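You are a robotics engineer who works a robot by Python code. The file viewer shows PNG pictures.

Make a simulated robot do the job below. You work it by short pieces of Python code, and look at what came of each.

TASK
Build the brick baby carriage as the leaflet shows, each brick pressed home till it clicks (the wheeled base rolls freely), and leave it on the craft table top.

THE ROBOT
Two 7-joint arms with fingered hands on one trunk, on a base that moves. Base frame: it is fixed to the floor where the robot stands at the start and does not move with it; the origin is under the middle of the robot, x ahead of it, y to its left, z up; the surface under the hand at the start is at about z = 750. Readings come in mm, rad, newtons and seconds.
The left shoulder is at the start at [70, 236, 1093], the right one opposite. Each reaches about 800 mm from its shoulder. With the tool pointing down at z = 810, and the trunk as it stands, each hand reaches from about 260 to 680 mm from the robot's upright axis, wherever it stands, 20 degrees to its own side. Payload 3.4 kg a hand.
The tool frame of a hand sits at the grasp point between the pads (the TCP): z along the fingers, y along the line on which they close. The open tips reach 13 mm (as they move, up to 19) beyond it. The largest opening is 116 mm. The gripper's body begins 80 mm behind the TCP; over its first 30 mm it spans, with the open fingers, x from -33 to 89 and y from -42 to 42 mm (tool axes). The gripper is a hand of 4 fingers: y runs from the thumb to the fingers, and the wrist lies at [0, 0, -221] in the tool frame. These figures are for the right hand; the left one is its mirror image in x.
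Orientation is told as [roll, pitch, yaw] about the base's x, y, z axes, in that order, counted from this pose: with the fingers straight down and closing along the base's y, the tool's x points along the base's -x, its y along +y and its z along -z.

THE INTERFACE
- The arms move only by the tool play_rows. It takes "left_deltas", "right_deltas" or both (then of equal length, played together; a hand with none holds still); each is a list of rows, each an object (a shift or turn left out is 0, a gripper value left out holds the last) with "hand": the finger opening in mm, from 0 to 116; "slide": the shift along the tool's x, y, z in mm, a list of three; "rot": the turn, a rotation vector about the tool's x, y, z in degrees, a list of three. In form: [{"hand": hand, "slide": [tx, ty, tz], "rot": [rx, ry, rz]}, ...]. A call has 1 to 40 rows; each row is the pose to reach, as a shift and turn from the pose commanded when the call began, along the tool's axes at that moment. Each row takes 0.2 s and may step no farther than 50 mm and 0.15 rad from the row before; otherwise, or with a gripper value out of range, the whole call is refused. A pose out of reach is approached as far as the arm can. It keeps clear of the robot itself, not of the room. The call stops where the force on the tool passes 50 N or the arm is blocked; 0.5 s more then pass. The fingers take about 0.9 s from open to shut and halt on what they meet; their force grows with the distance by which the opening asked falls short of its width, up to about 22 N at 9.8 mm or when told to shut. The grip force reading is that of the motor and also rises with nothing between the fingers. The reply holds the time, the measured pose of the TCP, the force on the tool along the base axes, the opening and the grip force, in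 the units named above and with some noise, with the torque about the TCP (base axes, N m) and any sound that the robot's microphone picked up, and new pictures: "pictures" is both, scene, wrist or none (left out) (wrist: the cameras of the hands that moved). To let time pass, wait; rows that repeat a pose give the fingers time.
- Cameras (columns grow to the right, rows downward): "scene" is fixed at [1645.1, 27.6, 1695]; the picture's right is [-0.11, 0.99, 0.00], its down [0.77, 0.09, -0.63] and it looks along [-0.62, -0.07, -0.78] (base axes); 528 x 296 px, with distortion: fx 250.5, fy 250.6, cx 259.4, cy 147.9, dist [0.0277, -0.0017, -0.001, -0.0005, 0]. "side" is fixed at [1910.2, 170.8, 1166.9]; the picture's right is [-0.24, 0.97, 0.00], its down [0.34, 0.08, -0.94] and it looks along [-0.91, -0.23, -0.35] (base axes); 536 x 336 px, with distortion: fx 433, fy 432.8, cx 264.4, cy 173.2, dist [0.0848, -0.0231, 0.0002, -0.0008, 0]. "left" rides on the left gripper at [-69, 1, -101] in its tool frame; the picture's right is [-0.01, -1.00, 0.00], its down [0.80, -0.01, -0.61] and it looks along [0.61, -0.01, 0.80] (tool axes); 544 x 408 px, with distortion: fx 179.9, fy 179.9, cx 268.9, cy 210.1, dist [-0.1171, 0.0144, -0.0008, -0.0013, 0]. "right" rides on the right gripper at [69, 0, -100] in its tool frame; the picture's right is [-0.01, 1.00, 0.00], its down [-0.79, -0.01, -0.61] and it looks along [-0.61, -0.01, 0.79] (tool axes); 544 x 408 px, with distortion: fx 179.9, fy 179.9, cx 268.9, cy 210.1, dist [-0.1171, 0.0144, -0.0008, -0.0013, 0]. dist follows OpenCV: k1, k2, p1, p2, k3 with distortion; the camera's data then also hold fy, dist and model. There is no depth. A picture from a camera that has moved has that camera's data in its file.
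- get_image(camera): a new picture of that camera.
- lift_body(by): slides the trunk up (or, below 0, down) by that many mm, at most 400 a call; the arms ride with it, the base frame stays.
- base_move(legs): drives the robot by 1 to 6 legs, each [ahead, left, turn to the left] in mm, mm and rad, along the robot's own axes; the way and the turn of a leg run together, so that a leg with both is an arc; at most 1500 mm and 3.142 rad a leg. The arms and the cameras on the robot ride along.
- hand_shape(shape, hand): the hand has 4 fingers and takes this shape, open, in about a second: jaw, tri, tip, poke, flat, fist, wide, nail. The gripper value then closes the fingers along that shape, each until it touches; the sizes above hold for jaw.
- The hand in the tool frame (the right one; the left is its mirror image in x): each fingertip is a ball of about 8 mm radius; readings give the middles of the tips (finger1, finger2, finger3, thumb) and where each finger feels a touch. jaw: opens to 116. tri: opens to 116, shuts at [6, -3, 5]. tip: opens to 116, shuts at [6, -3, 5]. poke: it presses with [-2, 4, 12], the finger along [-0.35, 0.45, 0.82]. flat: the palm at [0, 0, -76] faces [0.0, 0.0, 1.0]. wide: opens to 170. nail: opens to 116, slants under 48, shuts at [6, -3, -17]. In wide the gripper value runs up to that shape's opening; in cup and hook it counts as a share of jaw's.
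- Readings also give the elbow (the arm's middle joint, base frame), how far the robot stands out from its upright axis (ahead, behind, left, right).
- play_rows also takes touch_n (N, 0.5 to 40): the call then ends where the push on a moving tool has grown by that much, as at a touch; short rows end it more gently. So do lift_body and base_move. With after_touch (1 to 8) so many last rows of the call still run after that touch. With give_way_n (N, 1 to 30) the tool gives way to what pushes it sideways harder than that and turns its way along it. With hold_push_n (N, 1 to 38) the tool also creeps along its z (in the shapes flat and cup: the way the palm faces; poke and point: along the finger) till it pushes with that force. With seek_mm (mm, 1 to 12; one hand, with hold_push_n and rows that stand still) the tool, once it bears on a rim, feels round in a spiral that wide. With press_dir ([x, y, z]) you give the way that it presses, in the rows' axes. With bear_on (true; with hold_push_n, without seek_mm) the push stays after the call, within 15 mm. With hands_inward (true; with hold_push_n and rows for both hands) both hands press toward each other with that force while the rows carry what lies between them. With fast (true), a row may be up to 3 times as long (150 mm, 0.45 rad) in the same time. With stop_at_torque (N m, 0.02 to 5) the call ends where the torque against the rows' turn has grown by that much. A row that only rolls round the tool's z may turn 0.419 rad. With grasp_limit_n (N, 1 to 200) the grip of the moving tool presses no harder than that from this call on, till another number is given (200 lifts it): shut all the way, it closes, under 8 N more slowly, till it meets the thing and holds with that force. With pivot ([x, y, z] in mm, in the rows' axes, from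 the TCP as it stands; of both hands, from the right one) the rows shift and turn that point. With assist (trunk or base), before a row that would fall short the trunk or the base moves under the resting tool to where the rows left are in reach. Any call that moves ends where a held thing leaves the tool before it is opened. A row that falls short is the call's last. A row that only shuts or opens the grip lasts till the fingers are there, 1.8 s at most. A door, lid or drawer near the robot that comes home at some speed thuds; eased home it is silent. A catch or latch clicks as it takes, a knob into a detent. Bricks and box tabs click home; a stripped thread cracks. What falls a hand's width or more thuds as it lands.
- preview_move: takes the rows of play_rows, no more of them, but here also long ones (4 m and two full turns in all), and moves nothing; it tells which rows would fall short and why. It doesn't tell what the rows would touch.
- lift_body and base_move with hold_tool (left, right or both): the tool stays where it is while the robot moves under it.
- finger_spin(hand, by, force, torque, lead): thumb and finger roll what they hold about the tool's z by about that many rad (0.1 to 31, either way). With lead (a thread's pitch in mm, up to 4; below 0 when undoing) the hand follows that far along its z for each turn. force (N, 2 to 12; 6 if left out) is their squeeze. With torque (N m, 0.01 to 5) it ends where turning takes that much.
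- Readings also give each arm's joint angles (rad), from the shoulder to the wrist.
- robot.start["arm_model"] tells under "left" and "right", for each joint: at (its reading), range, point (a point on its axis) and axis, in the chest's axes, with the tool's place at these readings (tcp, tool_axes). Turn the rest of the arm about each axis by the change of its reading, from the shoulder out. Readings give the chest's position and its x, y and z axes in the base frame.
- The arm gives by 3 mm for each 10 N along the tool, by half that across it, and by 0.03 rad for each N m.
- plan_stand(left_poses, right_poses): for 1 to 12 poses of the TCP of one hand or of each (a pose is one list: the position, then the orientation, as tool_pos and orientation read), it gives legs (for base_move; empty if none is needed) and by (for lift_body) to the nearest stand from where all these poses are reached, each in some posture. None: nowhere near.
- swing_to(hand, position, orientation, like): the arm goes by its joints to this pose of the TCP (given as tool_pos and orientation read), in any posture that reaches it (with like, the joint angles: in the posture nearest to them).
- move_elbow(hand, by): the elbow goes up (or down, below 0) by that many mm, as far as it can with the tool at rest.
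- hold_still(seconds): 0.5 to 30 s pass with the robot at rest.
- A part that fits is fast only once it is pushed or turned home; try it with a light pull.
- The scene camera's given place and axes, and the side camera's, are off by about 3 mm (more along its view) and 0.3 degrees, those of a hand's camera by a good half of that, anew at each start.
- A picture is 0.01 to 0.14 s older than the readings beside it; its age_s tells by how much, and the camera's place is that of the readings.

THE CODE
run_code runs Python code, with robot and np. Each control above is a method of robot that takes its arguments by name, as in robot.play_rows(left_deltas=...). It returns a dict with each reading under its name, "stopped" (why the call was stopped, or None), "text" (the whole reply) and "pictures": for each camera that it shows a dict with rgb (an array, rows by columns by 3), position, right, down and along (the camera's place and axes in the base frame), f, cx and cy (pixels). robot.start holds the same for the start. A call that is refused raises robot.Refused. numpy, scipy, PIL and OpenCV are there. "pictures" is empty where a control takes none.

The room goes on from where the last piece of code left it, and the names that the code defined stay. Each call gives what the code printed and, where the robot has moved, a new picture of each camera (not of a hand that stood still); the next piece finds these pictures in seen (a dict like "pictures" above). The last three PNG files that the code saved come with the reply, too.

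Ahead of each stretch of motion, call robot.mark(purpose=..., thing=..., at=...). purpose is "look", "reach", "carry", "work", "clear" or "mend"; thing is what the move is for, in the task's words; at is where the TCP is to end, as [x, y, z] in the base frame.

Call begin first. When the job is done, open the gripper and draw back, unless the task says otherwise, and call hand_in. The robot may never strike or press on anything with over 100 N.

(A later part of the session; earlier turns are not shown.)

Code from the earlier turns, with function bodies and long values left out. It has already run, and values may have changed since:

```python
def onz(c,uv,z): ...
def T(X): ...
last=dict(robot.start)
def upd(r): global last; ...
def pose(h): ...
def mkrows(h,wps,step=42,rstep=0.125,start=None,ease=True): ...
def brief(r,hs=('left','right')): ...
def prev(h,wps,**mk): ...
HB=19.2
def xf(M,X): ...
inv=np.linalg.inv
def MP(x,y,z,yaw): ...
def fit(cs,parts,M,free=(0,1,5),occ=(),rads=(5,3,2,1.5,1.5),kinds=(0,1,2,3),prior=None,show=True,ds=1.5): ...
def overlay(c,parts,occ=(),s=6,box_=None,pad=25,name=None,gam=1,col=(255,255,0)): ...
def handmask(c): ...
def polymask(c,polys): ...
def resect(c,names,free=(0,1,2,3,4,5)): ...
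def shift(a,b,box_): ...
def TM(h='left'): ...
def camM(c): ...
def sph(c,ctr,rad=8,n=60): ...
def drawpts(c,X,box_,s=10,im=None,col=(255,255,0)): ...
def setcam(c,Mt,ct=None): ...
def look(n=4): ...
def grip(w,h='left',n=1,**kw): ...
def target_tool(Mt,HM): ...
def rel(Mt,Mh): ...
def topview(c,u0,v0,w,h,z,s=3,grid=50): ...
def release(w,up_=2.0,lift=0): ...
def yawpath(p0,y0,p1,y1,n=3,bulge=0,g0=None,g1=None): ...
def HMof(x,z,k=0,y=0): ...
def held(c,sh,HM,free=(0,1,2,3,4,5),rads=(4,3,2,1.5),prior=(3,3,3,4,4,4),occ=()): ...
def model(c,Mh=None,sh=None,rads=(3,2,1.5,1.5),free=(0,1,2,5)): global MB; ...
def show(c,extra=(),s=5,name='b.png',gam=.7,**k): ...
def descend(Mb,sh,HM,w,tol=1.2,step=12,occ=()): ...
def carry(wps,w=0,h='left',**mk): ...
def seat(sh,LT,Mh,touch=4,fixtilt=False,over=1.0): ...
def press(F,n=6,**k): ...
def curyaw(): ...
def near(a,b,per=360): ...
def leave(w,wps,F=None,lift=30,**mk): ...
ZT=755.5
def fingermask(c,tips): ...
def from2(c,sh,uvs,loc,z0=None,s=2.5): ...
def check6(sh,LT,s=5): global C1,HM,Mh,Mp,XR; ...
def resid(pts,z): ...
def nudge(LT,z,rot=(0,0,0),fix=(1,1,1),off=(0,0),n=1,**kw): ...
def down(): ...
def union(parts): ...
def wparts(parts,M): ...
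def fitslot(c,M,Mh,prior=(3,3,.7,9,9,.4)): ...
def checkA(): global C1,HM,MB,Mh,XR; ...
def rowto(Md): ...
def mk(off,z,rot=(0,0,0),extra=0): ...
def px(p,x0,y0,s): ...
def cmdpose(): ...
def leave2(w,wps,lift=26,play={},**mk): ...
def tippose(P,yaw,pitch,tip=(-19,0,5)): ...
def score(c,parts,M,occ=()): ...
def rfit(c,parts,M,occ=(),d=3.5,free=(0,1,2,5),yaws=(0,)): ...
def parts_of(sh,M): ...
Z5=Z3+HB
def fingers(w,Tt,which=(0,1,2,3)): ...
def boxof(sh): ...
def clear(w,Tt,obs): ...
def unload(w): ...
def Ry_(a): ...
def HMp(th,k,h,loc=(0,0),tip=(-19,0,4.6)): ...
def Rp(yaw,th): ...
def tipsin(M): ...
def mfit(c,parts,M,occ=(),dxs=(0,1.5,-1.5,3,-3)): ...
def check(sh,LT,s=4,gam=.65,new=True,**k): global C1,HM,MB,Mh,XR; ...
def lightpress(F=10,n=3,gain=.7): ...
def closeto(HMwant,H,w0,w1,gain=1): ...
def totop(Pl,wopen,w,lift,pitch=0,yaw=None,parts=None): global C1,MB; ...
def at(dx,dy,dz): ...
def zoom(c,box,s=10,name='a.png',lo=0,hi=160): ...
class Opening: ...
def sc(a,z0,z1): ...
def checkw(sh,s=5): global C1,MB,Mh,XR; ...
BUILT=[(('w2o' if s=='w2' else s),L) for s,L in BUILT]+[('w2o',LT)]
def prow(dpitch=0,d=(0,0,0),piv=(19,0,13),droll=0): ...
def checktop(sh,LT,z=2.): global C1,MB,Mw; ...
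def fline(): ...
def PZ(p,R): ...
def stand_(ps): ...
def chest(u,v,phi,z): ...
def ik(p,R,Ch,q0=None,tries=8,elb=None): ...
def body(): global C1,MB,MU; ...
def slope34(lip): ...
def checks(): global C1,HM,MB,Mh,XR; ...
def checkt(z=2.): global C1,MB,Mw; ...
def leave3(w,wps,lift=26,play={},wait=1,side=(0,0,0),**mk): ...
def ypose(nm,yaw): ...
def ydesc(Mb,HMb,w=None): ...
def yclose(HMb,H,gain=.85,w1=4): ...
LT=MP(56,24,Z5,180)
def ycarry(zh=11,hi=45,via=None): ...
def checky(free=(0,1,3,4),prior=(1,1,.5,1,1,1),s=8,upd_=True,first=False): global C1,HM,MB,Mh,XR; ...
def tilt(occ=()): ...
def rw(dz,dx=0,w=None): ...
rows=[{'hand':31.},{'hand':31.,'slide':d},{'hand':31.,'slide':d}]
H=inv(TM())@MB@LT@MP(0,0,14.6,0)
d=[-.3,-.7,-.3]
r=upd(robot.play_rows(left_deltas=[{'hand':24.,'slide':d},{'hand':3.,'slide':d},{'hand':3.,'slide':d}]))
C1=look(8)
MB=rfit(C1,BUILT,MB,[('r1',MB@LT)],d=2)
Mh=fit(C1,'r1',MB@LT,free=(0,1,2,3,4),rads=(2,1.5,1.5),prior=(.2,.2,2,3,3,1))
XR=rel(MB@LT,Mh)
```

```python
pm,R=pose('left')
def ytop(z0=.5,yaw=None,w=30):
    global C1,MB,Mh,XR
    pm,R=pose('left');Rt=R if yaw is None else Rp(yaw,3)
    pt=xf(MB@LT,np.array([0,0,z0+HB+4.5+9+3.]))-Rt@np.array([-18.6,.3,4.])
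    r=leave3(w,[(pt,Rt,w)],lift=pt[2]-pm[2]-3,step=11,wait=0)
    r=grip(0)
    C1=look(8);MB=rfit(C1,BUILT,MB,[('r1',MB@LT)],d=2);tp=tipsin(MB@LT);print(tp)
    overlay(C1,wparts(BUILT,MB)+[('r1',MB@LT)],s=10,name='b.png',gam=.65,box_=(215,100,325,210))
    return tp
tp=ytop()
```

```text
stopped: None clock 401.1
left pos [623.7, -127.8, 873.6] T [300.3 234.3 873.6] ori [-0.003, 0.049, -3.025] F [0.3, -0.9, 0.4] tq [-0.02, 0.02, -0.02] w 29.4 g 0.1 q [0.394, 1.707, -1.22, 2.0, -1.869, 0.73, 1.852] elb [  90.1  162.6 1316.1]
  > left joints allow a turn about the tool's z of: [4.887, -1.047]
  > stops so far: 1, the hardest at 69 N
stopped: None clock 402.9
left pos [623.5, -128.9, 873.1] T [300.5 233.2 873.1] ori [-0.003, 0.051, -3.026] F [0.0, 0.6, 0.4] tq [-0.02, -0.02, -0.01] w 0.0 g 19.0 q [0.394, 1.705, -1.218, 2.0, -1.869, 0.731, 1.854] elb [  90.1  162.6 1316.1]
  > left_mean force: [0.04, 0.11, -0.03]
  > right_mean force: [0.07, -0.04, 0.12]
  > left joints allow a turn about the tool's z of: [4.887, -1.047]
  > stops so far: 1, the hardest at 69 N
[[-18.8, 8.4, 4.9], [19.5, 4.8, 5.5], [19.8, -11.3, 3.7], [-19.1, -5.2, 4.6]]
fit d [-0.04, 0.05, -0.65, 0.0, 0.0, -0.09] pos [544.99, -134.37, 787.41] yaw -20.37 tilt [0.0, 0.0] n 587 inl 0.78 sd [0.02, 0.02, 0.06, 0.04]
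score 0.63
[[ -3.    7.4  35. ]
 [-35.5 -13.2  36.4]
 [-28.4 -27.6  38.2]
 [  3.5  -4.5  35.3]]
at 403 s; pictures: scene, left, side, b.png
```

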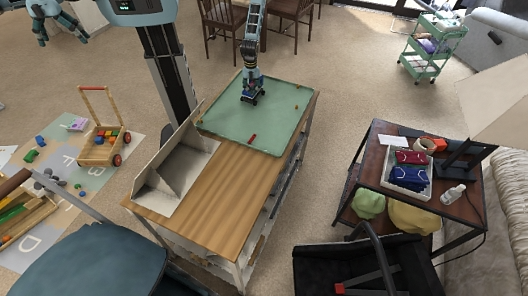

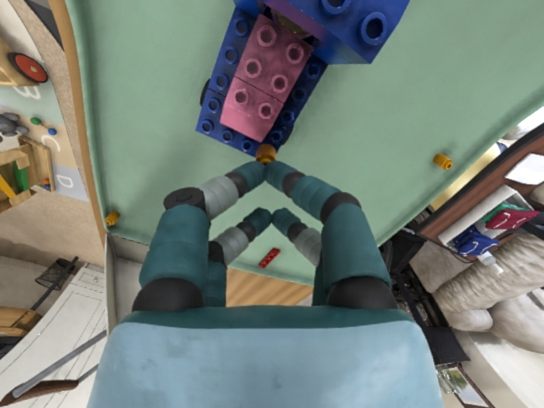

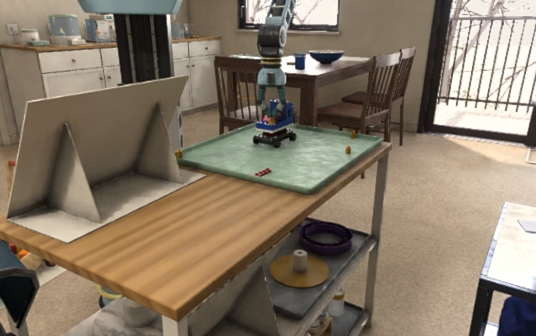

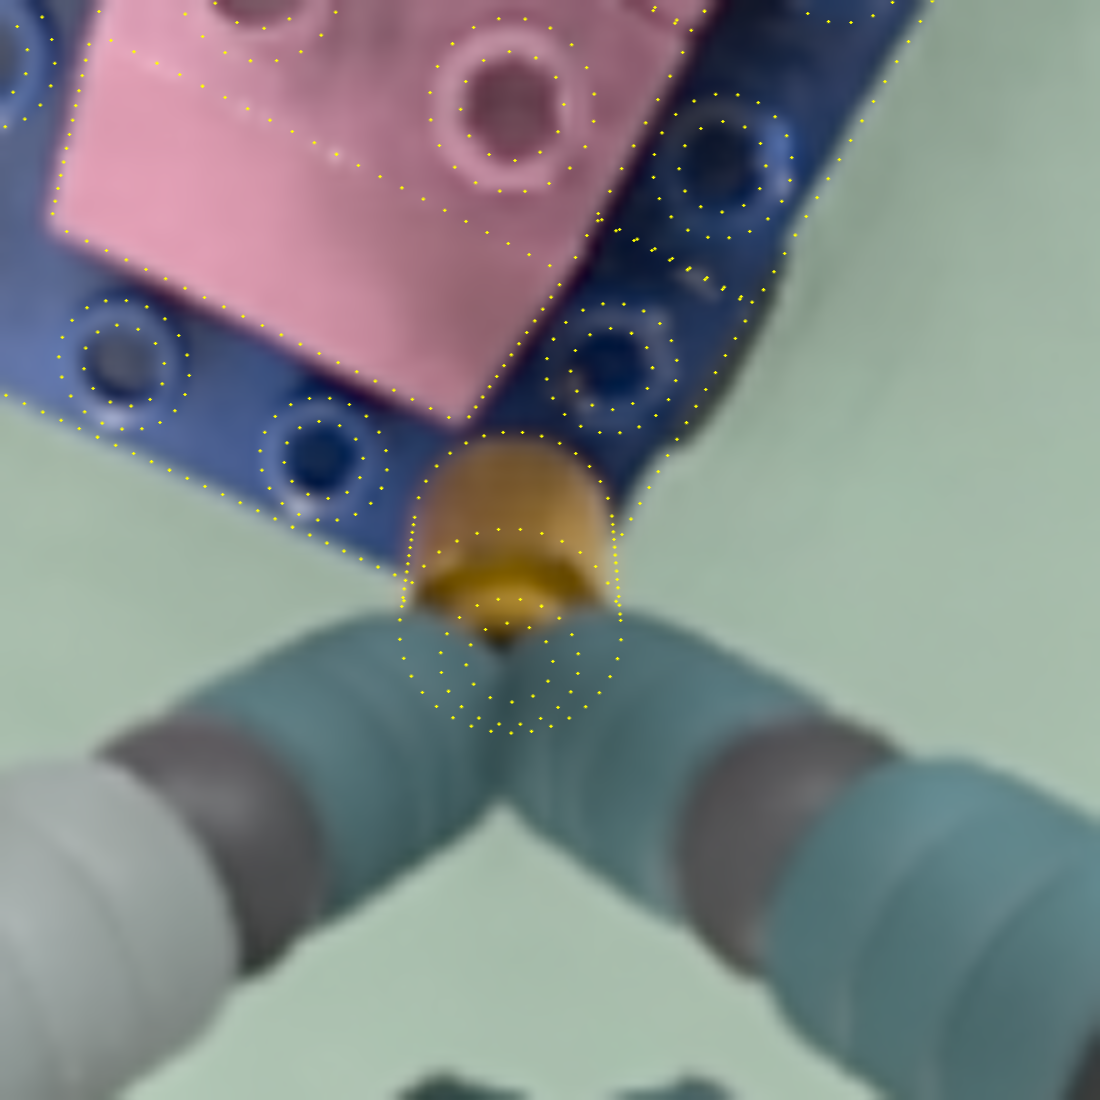

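```python
def ytoppress(tp,F=9,n=7,gain=.75):
    m=(tp[0]+tp[3])/2;d=(MB@LT)[:3,:3]@np.array([-m[0],-m[1],0])*gain;sl=(pose('left')[1].T@d).tolist()
    r=upd(robot.play_rows(left_deltas=[{'slide':sl}]*n,hold_push_n=F,press_dir=down()));brief(r,('left',));print(r['left_fingertips'])
    return r
r=ytoppress(tp)
C1=look(8);MB=rfit(C1,BUILT,MB,[('r1',MB@LT)],d=2);print(tipsin(MB@LT));fline();tilt([('r1',MB@LT)])
a=overlay(C1,wparts(BUILT,MB)+[('r1',MB@LT)],s=10,name='b.png',gam=.65,box_=(215,100,325,210))
```

```text
stopped: None clock 404.4
left pos [625.4, -127.8, 868.4] T [301.9 234.9 868.4] ori [-0.005, 0.046, -3.028] F [0.4, -0.4, 7.3] tq [0.0, 0.14, 0.01] w 0.0 g 21.9 q [0.391, 1.682, -1.216, 1.977, -1.873, 0.735, 1.847] elb [  92.1  164.5 1309.8]
  > left_mean force: [-0.05, 0.43, 6.06]
  > right_mean force: [-0.19, -0.29, -0.12]
  > left joints allow a turn about the tool's z of: [4.887, -1.047]
  > heard: click
  > stops so far: 1, the hardest at 69 N
[[-18.1, 5.0, 4.0], [18.6, 1.8, 4.2], [18.9, -7.9, 4.2], [-18.5, -2.8, 3.0]]
fit d [0.03, 0.08, 0.85, 0.0, 0.0, -0.07] pos [546.29, -133.7, 788.26] yaw -20.47 tilt [0.0, 0.0] n 566 inl 0.76 sd [0.02, 0.02, 0.06, 0.04]
score 0.61
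[[ -2.4   3.4  30.5]
 [-33.6 -16.1  32. ]
 [-29.5 -24.9  32.1]
 [  1.6  -3.4  31.5]]
F carriage [ 0.5 -0.2  7.3] line at TCP height x 54.1 y 26.5
carriage tilt [-0.5 -0.2  0.1]
at 405 s; pictures: scene, left, side, b.png
```

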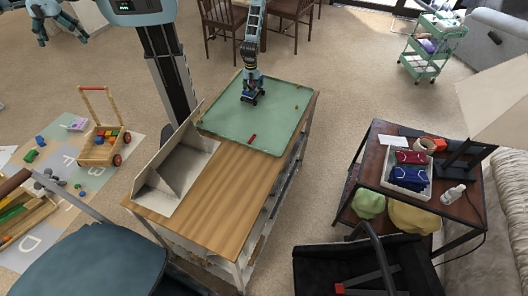

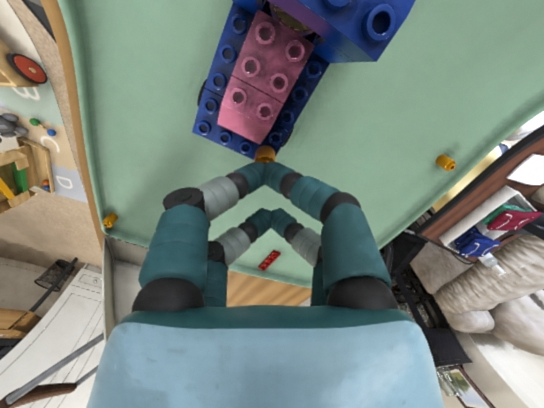

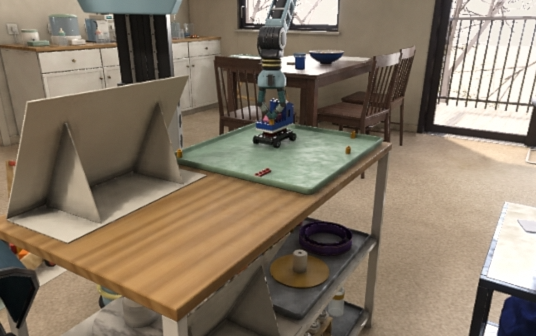

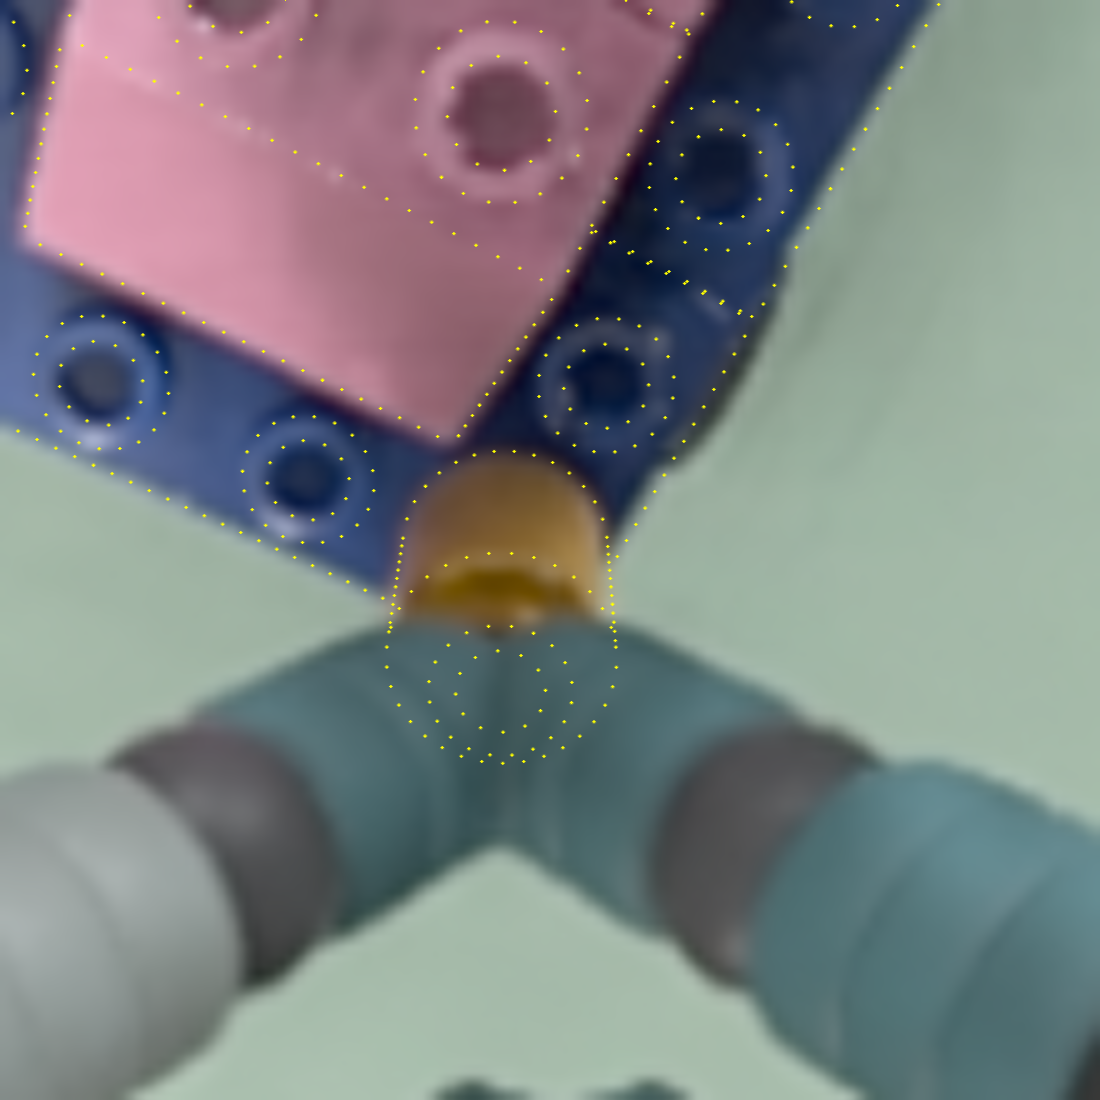

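```python
BUILT.append(('r1',LT.copy()));MB[2,3]=787.5
def leave4(w,wps,lift=15,f=.9,play={},**mk):
    """ease the load off, open in place, then rise and go on"""
    pm,R=pose('left');pc,_=cmdpose();u=pm[2]-pc[2]
    def rw(dz,w=None):
        d={'slide':[float(x) for x in R.T@np.array([0,0,dz])]}
        if w is not None:d['hand']=float(w)
        return d
    pre=[rw(u*f*.8),rw(u*f),rw(u*f+.3,w),rw(u+1,w)]
    last['left_gripper_width']=w
    rows=mkrows('left',[(pm+[0,0,lift],R,w)]+wps,start=(pm+[0,0,1.],R),**mk)
    off=R.T@(pm+[0,0,1.]-pc)
    for x in rows:x['slide']=[float(a) for a in np.array(x['slide'])+off]
    r=upd(robot.play_rows(left_deltas=pre+rows,**play));brief(r,('left',));return r
Mb=ypose('yelB',72);HMb=HMp(3,0,14.1,tip=(-18.8,-.5,4.4))
pg,Rg=target_tool(Mb,HMb);pm,Rm=pose('left')
wps=[(pm+(pg-pm)*[.5,.5,0]+[0,0,5],Rp(130,3),24),(pg+[0,0,52],Rp(77,3),30),(pg+[0,0,28],Rg,30)]
prev('left',[(pm+[0,0,15],Rm)]+wps)
robot.mark(purpose='reach',thing='yellow round brick',at=[float(x) for x in pg])
r=leave4(16,wps)
c=look();Mb=rfit(c,'r1',Mb,free=(0,1));overlay(c,[('r1',Mb)],s=8,name='a.png',gam=.8,pad=60);print(r['left_fingertips'],T(Mb[:3,3]))
```

```text
every row is in reach
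left fingertips at the last pose, as now bent (base frame): [[765.0, -371.0, 795.0], [757.0, -408.0, 797.0], [767.0, -411.0, 797.0], [774.0, -374.0, 796.0]]
stopped: None clock 410.2
left pos [765.5, -393.1, 802.8] T [518.2  27.  802.8] ori [-0.005, 0.048, 1.259] F [-0.5, 0.3, 0.4] tq [0.02, -0.02, -0.03] w 29.9 g 0.1 q [0.599, 0.766, -1.34, 1.81, -2.318, 1.264, 0.463] elb [ 249.8  148.5 1129.7]
  > left joints allow a turn about the tool's z of: [3.84, -3.142]
  > stops so far: 1, the hardest at 69 N
fit d [-0.01, 0.03, 0.0, 0.0, 0.0, 0.0] pos [769.28, -376.36, 755.5] yaw 72.00 tilt [0.0, 0.0] n 69 inl 0.78 sd [0.07, 0.11]
score 0.66
[[-18.8, 23.3, 4.6], [19.1, 22.3, 5.0], [19.2, -22.6, 5.4], [-19.8, -22.9, 4.1]] [516.6  44.1 755.5]
at 410 s; pictures: scene, left, side, a.png
```

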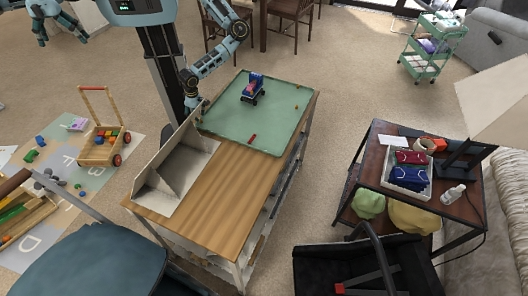

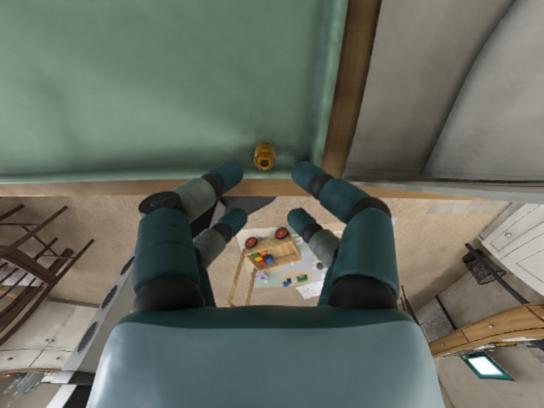

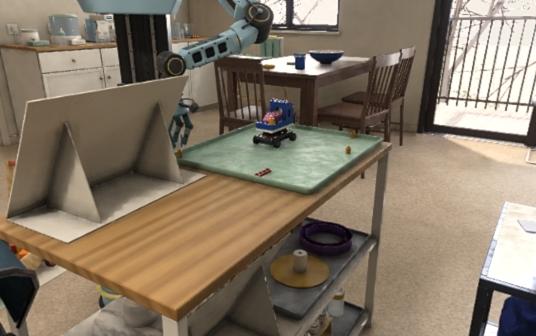

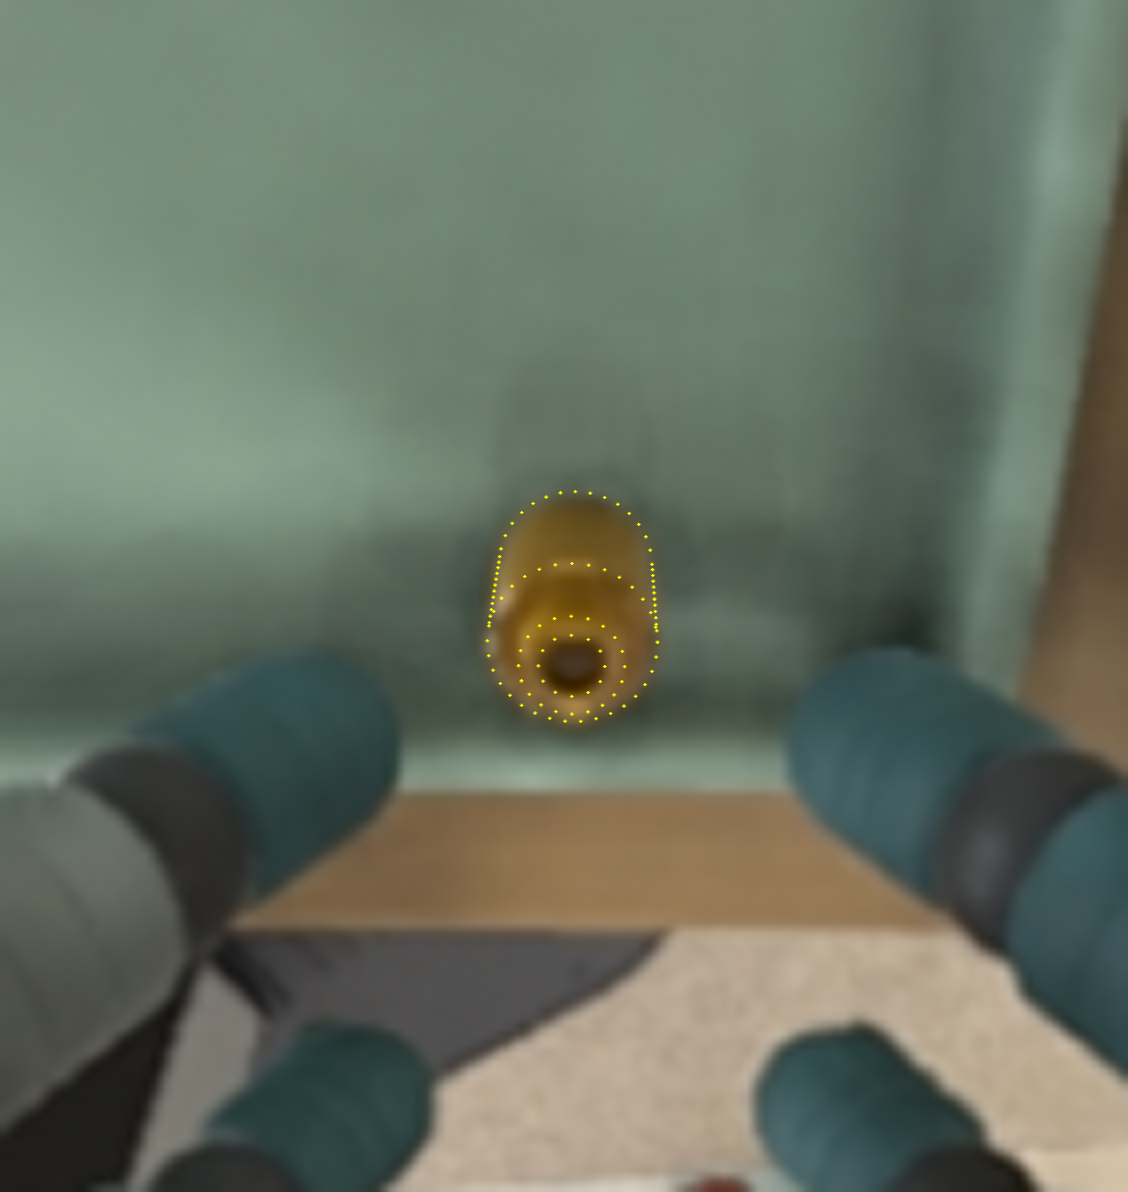

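```python
col=c['rgb'][165:200,252:262].mean(1)
for k,v in enumerate(col): print(165+k,np.round(v),np.round(T(onz(c,[257,165+k],769)),1)[:2],np.round(T(onz(c,[257,165+k],ZT)),1)[:2])
```

```text
165 [84. 69. 40.] [510.9  37.3] [510.1  30.7]
166 [81. 69. 42.] [510.9  36.4] [510.1  29.7]
167 [74. 66. 41.] [510.8  35.5] [510.   28.7]
168 [66. 63. 43.] [510.8  34.6] [510.   27.8]
169 [58. 61. 44.] [510.8  33.7] [510.   26.8]
170 [55. 63. 48.] [510.8  32.9] [510.   25.8]
171 [58. 70. 55.] [510.8  32. ] [509.9  24.8]
172 [69. 83. 67.] [510.7  31. ] [509.9  23.8]
173 [82. 98. 82.] [510.7  30.1] [509.9  22.8]
174 [ 96. 115.  97.] [510.7  29.2] [509.9  21.8]
175 [110. 131. 113.] [510.7  28.3] [509.8  20.8]
176 [120. 142. 123.] [510.6  27.4] [509.8  19.7]
177 [129. 146. 126.] [510.6  26.4] [509.8  18.7]
178 [125. 130. 107.] [510.6  25.5] [509.8  17.7]
179 [103.  91.  66.] [510.6  24.5] [509.7  16.6]
180 [106.  83.  54.] [510.6  23.6] [509.7  15.5]
181 [111.  84.  54.] [510.5  22.6] [509.7  14.5]
182 [114.  86.  54.] [510.5  21.6] [509.7  13.4]
183 [116.  87.  54.] [510.5  20.6] [509.6  12.3]
184 [118.  89.  56.] [510.5  19.6] [509.6  11.2]
185 [121.  91.  57.] [510.4  18.6] [509.6  10.1]
186 [123.  93.  58.] [510.4  17.6] [509.5   9. ]
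187 [124.  93.  58.] [510.4  16.6] [509.5   7.9]
188 [123.  92.  57.] [510.4  15.6] [509.5   6.8]
189 [122.  92.  57.] [510.3  14.5] [509.5   5.6]
190 [122.  93.  58.] [510.3  13.5] [509.4   4.5]
191 [122.  92.  58.] [510.3  12.5] [509.4   3.3]
192 [123.  93.  58.] [510.3  11.4] [509.4   2.1]
193 [127.  96.  61.] [510.2  10.3] [509.3   1. ]
194 [130. 101.  67.] [510.2   9.3] [509.3  -0.2]
195 [122.  99.  73.] [510.2   8.2] [509.3  -1.4]
196 [82. 68. 54.] [510.1   7.1] [509.3  -2.6]
197 [64. 59. 54.] [510.1   6. ] [509.2  -3.8]
198 [63. 61. 60.] [510.1   4.9] [509.2  -5.1]
199 [62. 61. 61.] [510.1   3.7] [509.2  -6.3]
at 410 s; pictures: none, as the robot has not moved
```

```python
c,M,H=ydesc(Mb,HMb)
overlay(c,[('r1',M)],s=12,name='a.png',gam=.8,pad=30)
if abs(last['left_force'][2])<2 and np.abs(H[:3,3]-HMb[:3,3]).max()<4:
    r=yclose(HMb,H)
    c=look(8);Mh=fit(c,'r1',M,free=(0,1),rads=(3,2,1.5));Mq=fit(c,'r1',Mh,free=(0,1,2,3,4),rads=(2,1.5,1.5),prior=(3,3,1,4,4,4));HM=inv(TM())@Mh;print(np.round(HM[:3,3],2));print(tipsin(Mh))
    overlay(c,[('r1',Mh)],s=14,name='b.png',gam=.8,pad=22)
```

```text
stopped: None clock 411.5
left pos [763.9, -391.5, 774.8] T [516.2  28.  774.8] ori [0.007, 0.052, 1.259] F [-0.2, 0.4, -0.2] tq [-0.02, 0.02, 0.0] w 29.9 g 0.0 q [0.572, 0.723, -1.36, 1.71, -2.332, 1.208, 0.435] elb [ 254.6  139.2 1119.5]
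  > left joints allow a turn about the tool's z of: [3.84, -3.142]
  > stops so far: 1, the hardest at 69 N
fit d [1.45, 1.8, 0.0, 0.0, 0.0, 0.0] pos [770.73, -374.56, 755.5] yaw 72.00 tilt [0.0, 0.0] n 70 inl 0.82 sd [0.06, 0.09]
fit d [-0.1, -0.27, -0.45, 0.0, 0.0, 0.0] pos [770.63, -374.83, 755.05] yaw 72.00 tilt [0.0, 0.0] n 71 inl 0.84 sd [0.13, 0.33, 0.58]
in tool [-19.2  -1.4  18.3] want [-19.5  -0.5  18.5]
[[  0.3  24.6  13.9]
 [-37.6  23.5  15.5]
 [-37.6 -21.3  14.7]
 [  1.4 -21.6  14. ]]
stopped: None clock 414.1
left pos [764.0, -391.6, 774.9] T [516.3  27.9 774.9] ori [0.005, 0.052, 1.26] F [-0.7, -0.3, 0.0] tq [0.01, -0.02, 0.01] w 10.0 g 14.1 q [0.572, 0.723, -1.358, 1.71, -2.334, 1.208, 0.435] elb [ 250.3  139.6 1122.1]
  > left_mean force: [0.02, 0.14, 0.2]
  > left_touch: [[-19.2, 7.5, 4.3], -, -, [-19.0, -8.4, 4.4]]
  > right_mean force: [0.01, -0.02, 0.04]
  > left joints allow a turn about the tool's z of: [3.84, -3.142]
  > stops so far: 1, the hardest at 69 N
[[-19.4, 12.5, 4.6], [18.9, 5.2, 1.9], [18.8, -6.2, 3.1], [-18.5, -13.3, 3.3]]
fit d [-0.91, -0.52, 0.0, 0.0, 0.0, 0.0] pos [769.82, -375.08, 755.5] yaw 72.00 tilt [0.0, 0.0] n 29 inl 0.73 sd [0.14, 0.11]
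fit d [0.18, -0.18, -0.31, -0.21, -1.03, 0.0] pos [770.01, -375.26, 755.19] yaw 72.00 tilt [-1.03, 0.21] n 28 inl 0.78 sd [0.23, 0.26, 0.45, 0.67, 0.71]
[-18.5  -0.6  18.5]
[[  1.6  13.   13.9]
 [-36.5   5.6  18.5]
 [-36.4  -5.8  17.3]
 [  0.8 -12.8  15.1]]
at 414 s; pictures: scene, left, side, a.png, b.png
```

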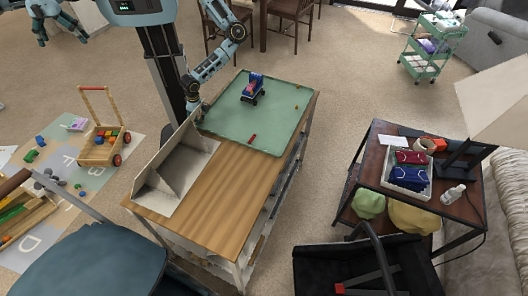

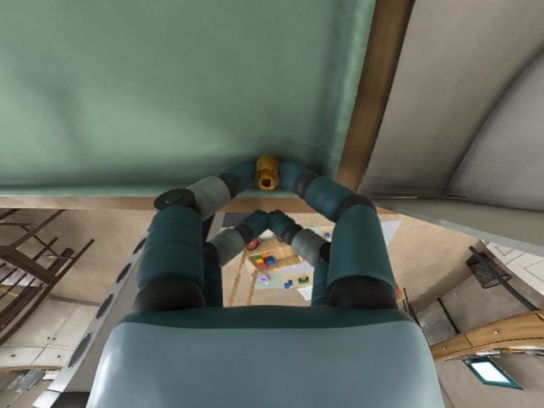

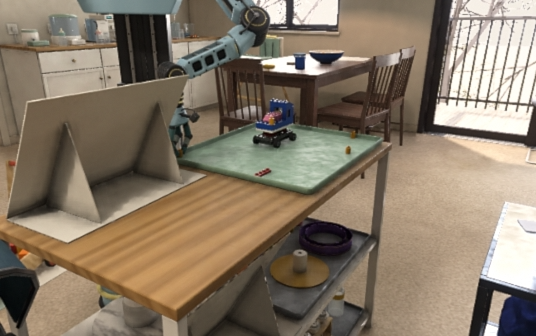

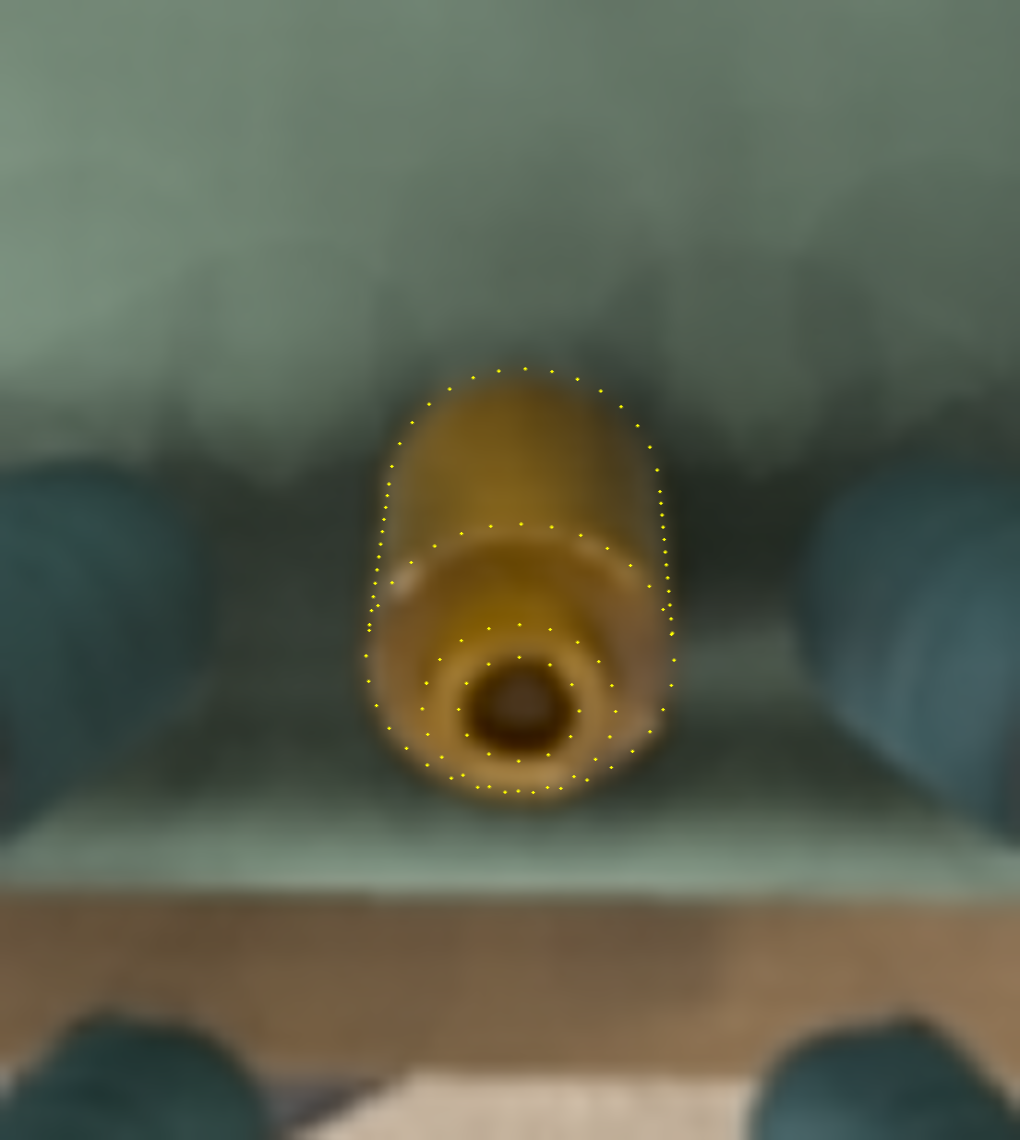

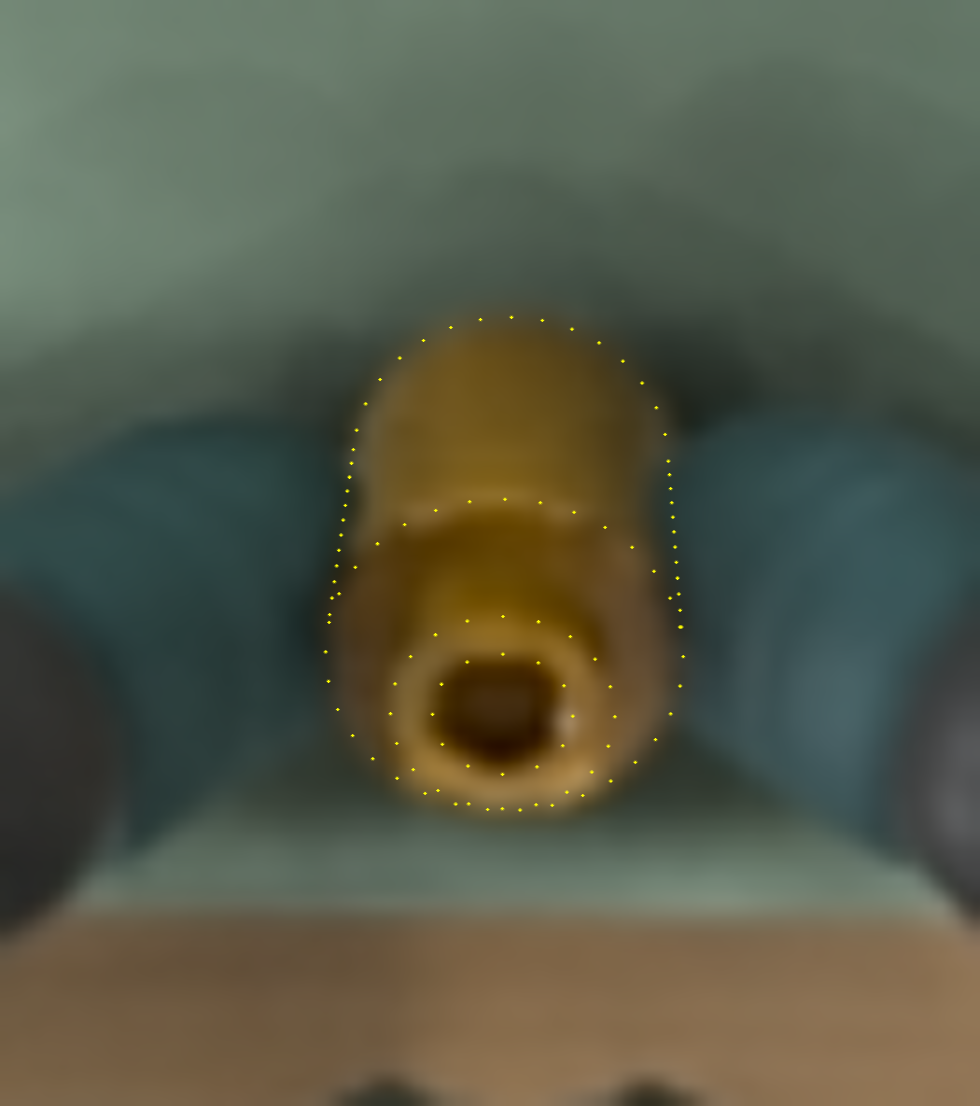

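```python
LT=MP(56,-24,Z5,135)
wps=ycarry();pr_=prev('left',wps,step=34)
robot.mark(purpose='carry',thing='yellow round brick',at=[float(x) for x in at(0,0,0)[0]])
r=carry(wps,w=0,step=34);print(r['left_fingertips'])
checky(first=True)
```

```text
every row is in reach
left fingertips at the last pose, as now bent (base frame): [[576.0, -180.0, 856.0], [599.0, -211.0, 861.0], [609.0, -206.0, 861.0], [600.0, -169.0, 857.0]]
stopped: None clock 417.0
left pos [593.4, -190.3, 862.8] T [291.2 165.5 862.8] ori [0.002, 0.054, 1.999] F [0.7, -0.5, -0.2] tq [0.01, 0.01, 0.01] w 9.8 g 22.0 q [0.335, 1.719, -1.276, 2.152, -2.016, 0.693, 0.782] elb [  88.8  166.3 1317. ]
  > left_touch: [[-18.5, 8.1, 3.9], -, -, [-19.3, -7.9, 3.9]]
  > left joints allow a turn about the tool's z of: [3.84, -2.269]
  > stops so far: 1, the hardest at 69 N
[[-19.1, 12.1, 4.4], [19.2, 3.6, 2.9], [18.8, -6.2, 3.1], [-18.5, -13.3, 3.3]]
fit d [-0.02, 0.25, 0.0, -0.32, -0.17, 0.0] pos [586.62, -173.92, 843.37] yaw 114.35 tilt [-0.37, 0.35] n 32 inl 0.92 sd [0.14, 0.12, 0.38, 0.4]
  in tool [-18.73, -0.67, 18.45] drot [0.02, 0.36, 0.0]
fit d [0.08, 0.04, 0.7, 0.0, 0.0, -0.0] pos [546.02, -134.42, 788.2] yaw -20.35 tilt [0.0, 0.0] n 770 inl 0.76 sd [0.02, 0.02, 0.05, 0.03]
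score 0.59
REL pos [3.73, 2.2, 10.37] rot [-0.19, 0.47, -0.3]
at 417 s; pictures: scene, left, side, b.png
```

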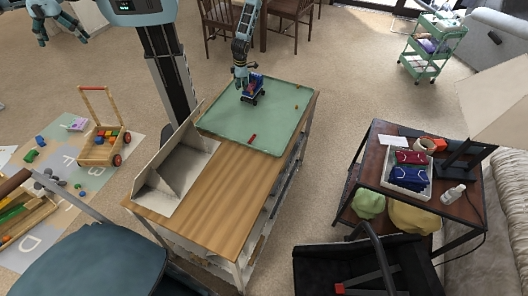

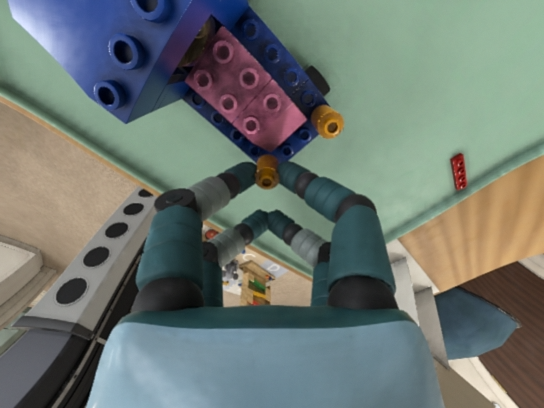

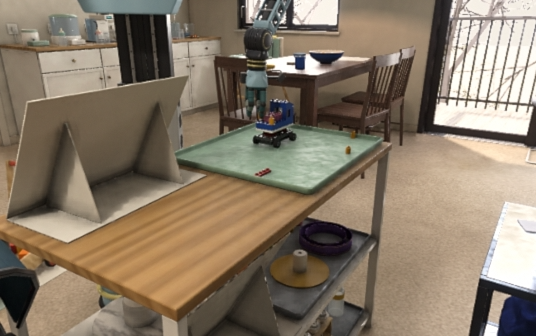

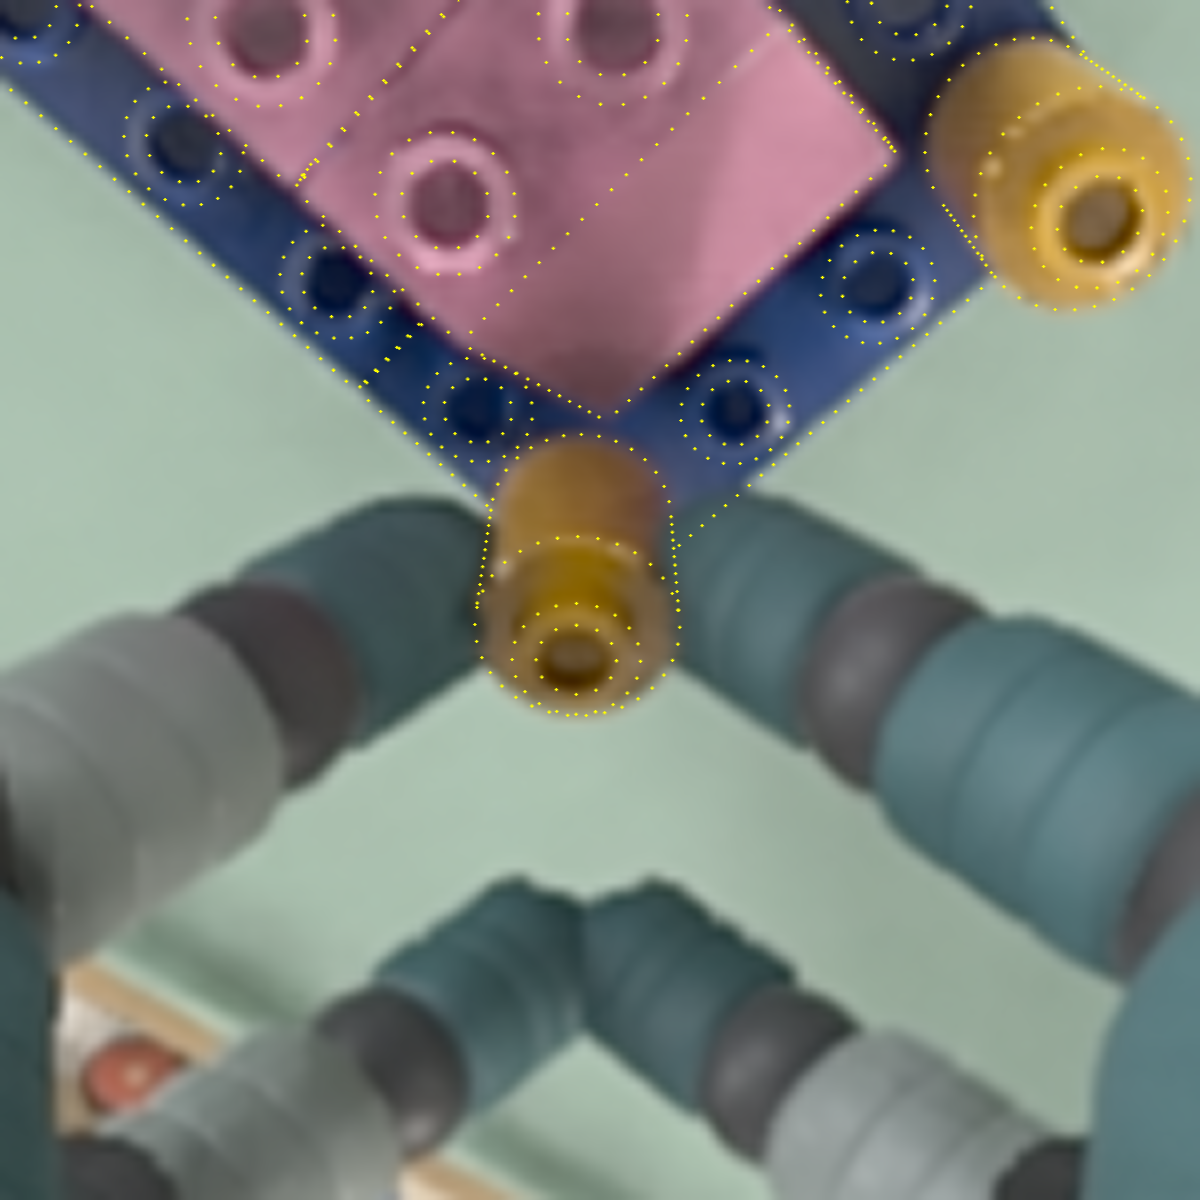

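```python
r=nudge(LT,6.2,fix=(0,0,0),off=(.2,.1),n=2)
checky()
```

```text
nudge [ 3.3 -2.1  4.3] [-0.  0. -0.]
stopped: None clock 417.7
left pos [597.9, -193.2, 857.7] T [296.3 164.2 857.7] ori [0.002, 0.054, 1.999] F [-0.3, 0.3, 0.7] tq [-0.01, 0.01, 0.04] w 9.8 g 21.6 q [0.335, 1.691, -1.271, 2.14, -2.03, 0.709, 0.796] elb [  89.5  167.6 1314.1]
  > left_touch: [[-19.3, 8.0, 4.1], -, -, [-19.3, -7.6, 4.1]]
  > left joints allow a turn about the tool's z of: [3.84, -2.094]
  > stops so far: 1, the hardest at 69 N
fit d [0.03, 0.04, 0.0, -0.12, -0.25, 0.0] pos [591.16, -176.78, 838.27] yaw 114.35 tilt [-0.62, 0.47] n 31 inl 0.93 sd [0.14, 0.12, 0.38, 0.39]
  in tool [-18.76, -0.72, 18.45] drot [0.18, 0.21, 0.01]
fit d [-0.03, 0.0, -0.02, 0.0, 0.0, 0.01] pos [545.82, -134.27, 787.81] yaw -20.36 tilt [0.0, 0.0] n 762 inl 0.75 sd [0.02, 0.02, 0.04, 0.03]
  score 0.60
REL pos [-0.98, -0.85, 5.66] rot [-0.37, 0.68, -0.29]
at 418 s; pictures: scene, left, side, b.png
```

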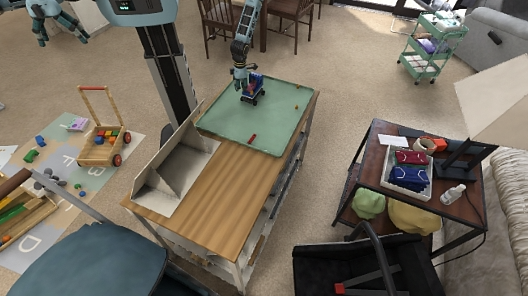

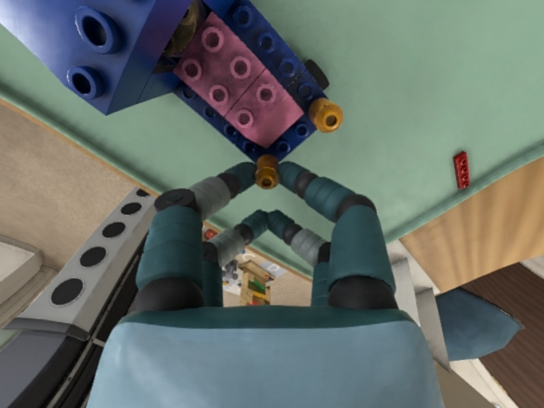

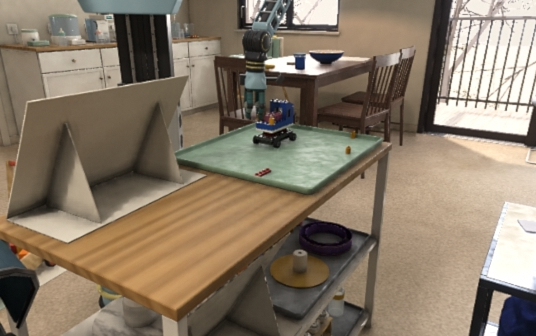

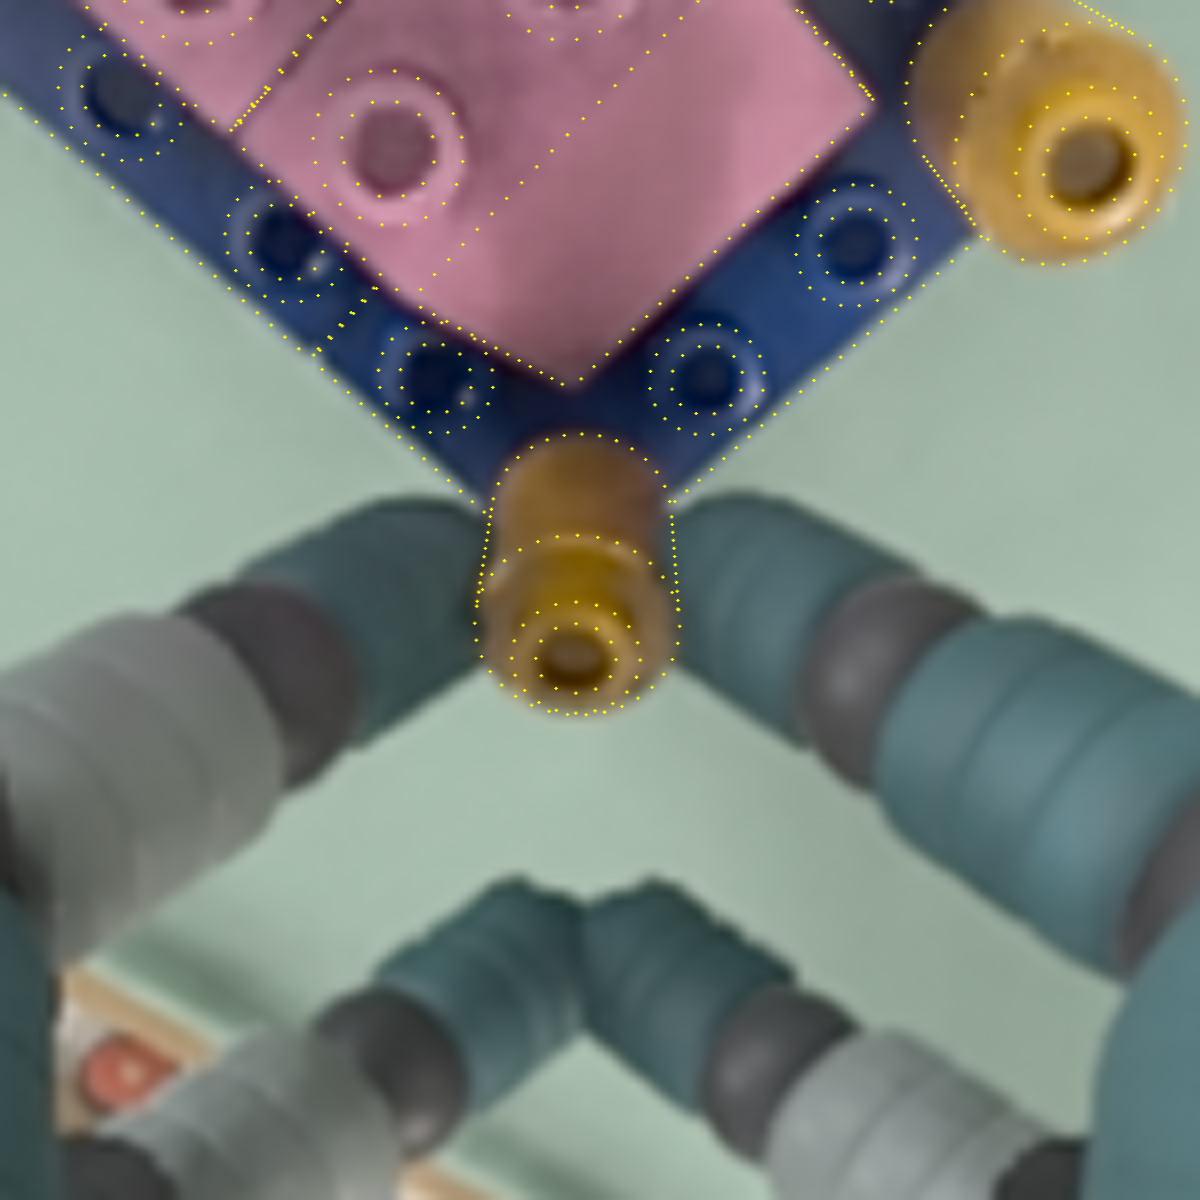

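```python
r=nudge(LT,5.3,fix=(0,0,0),off=(-.15,-.15),n=1)
checky()
if np.hypot(XR[0,3],XR[1,3])<.5:
    lightpress(3,3,.6);checky(free=(0,1,2,3,4),prior=(1,1,.3,1.5,1.5,1))
```

```text
nudge [-0.8  0.7  0.3] [ 0.  0. -0.]
stopped: None clock 418.1
left pos [597.9, -192.8, 856.9] T [296.2 164.5 856.9] ori [0.002, 0.054, 1.999] F [0.0, 0.2, 0.2] tq [-0.01, -0.03, 0.01] w 9.8 g 22.3 q [0.335, 1.691, -1.272, 2.138, -2.03, 0.705, 0.794] elb [  89.5  167.6 1314.1]
  > left_touch: [[-19.3, 7.9, 3.6], -, -, [-18.3, -7.3, 3.8]]
  > left joints allow a turn about the tool's z of: [3.84, -2.094]
  > stops so far: 1, the hardest at 69 N
fit d [0.04, -0.01, 0.0, -0.07, -0.19, 0.0] pos [591.19, -176.4, 837.47] yaw 114.35 tilt [-0.81, 0.54] n 32 inl 0.93 sd [0.14, 0.12, 0.37, 0.39]
  in tool [-18.73, -0.75, 18.45] drot [0.14, 0.14, 0.01]
fit d [-0.04, 0.0, -0.01, 0.0, 0.0, -0.01] pos [546.12, -134.28, 787.57] yaw -20.38 tilt [0.0, 0.0] n 782 inl 0.74 sd [0.02, 0.02, 0.04, 0.03]
  score 0.60
REL pos [-0.5, -0.8, 5.09] rot [-0.52, 0.83, -0.27]
at 418 s; pictures: scene, side, b.png
```

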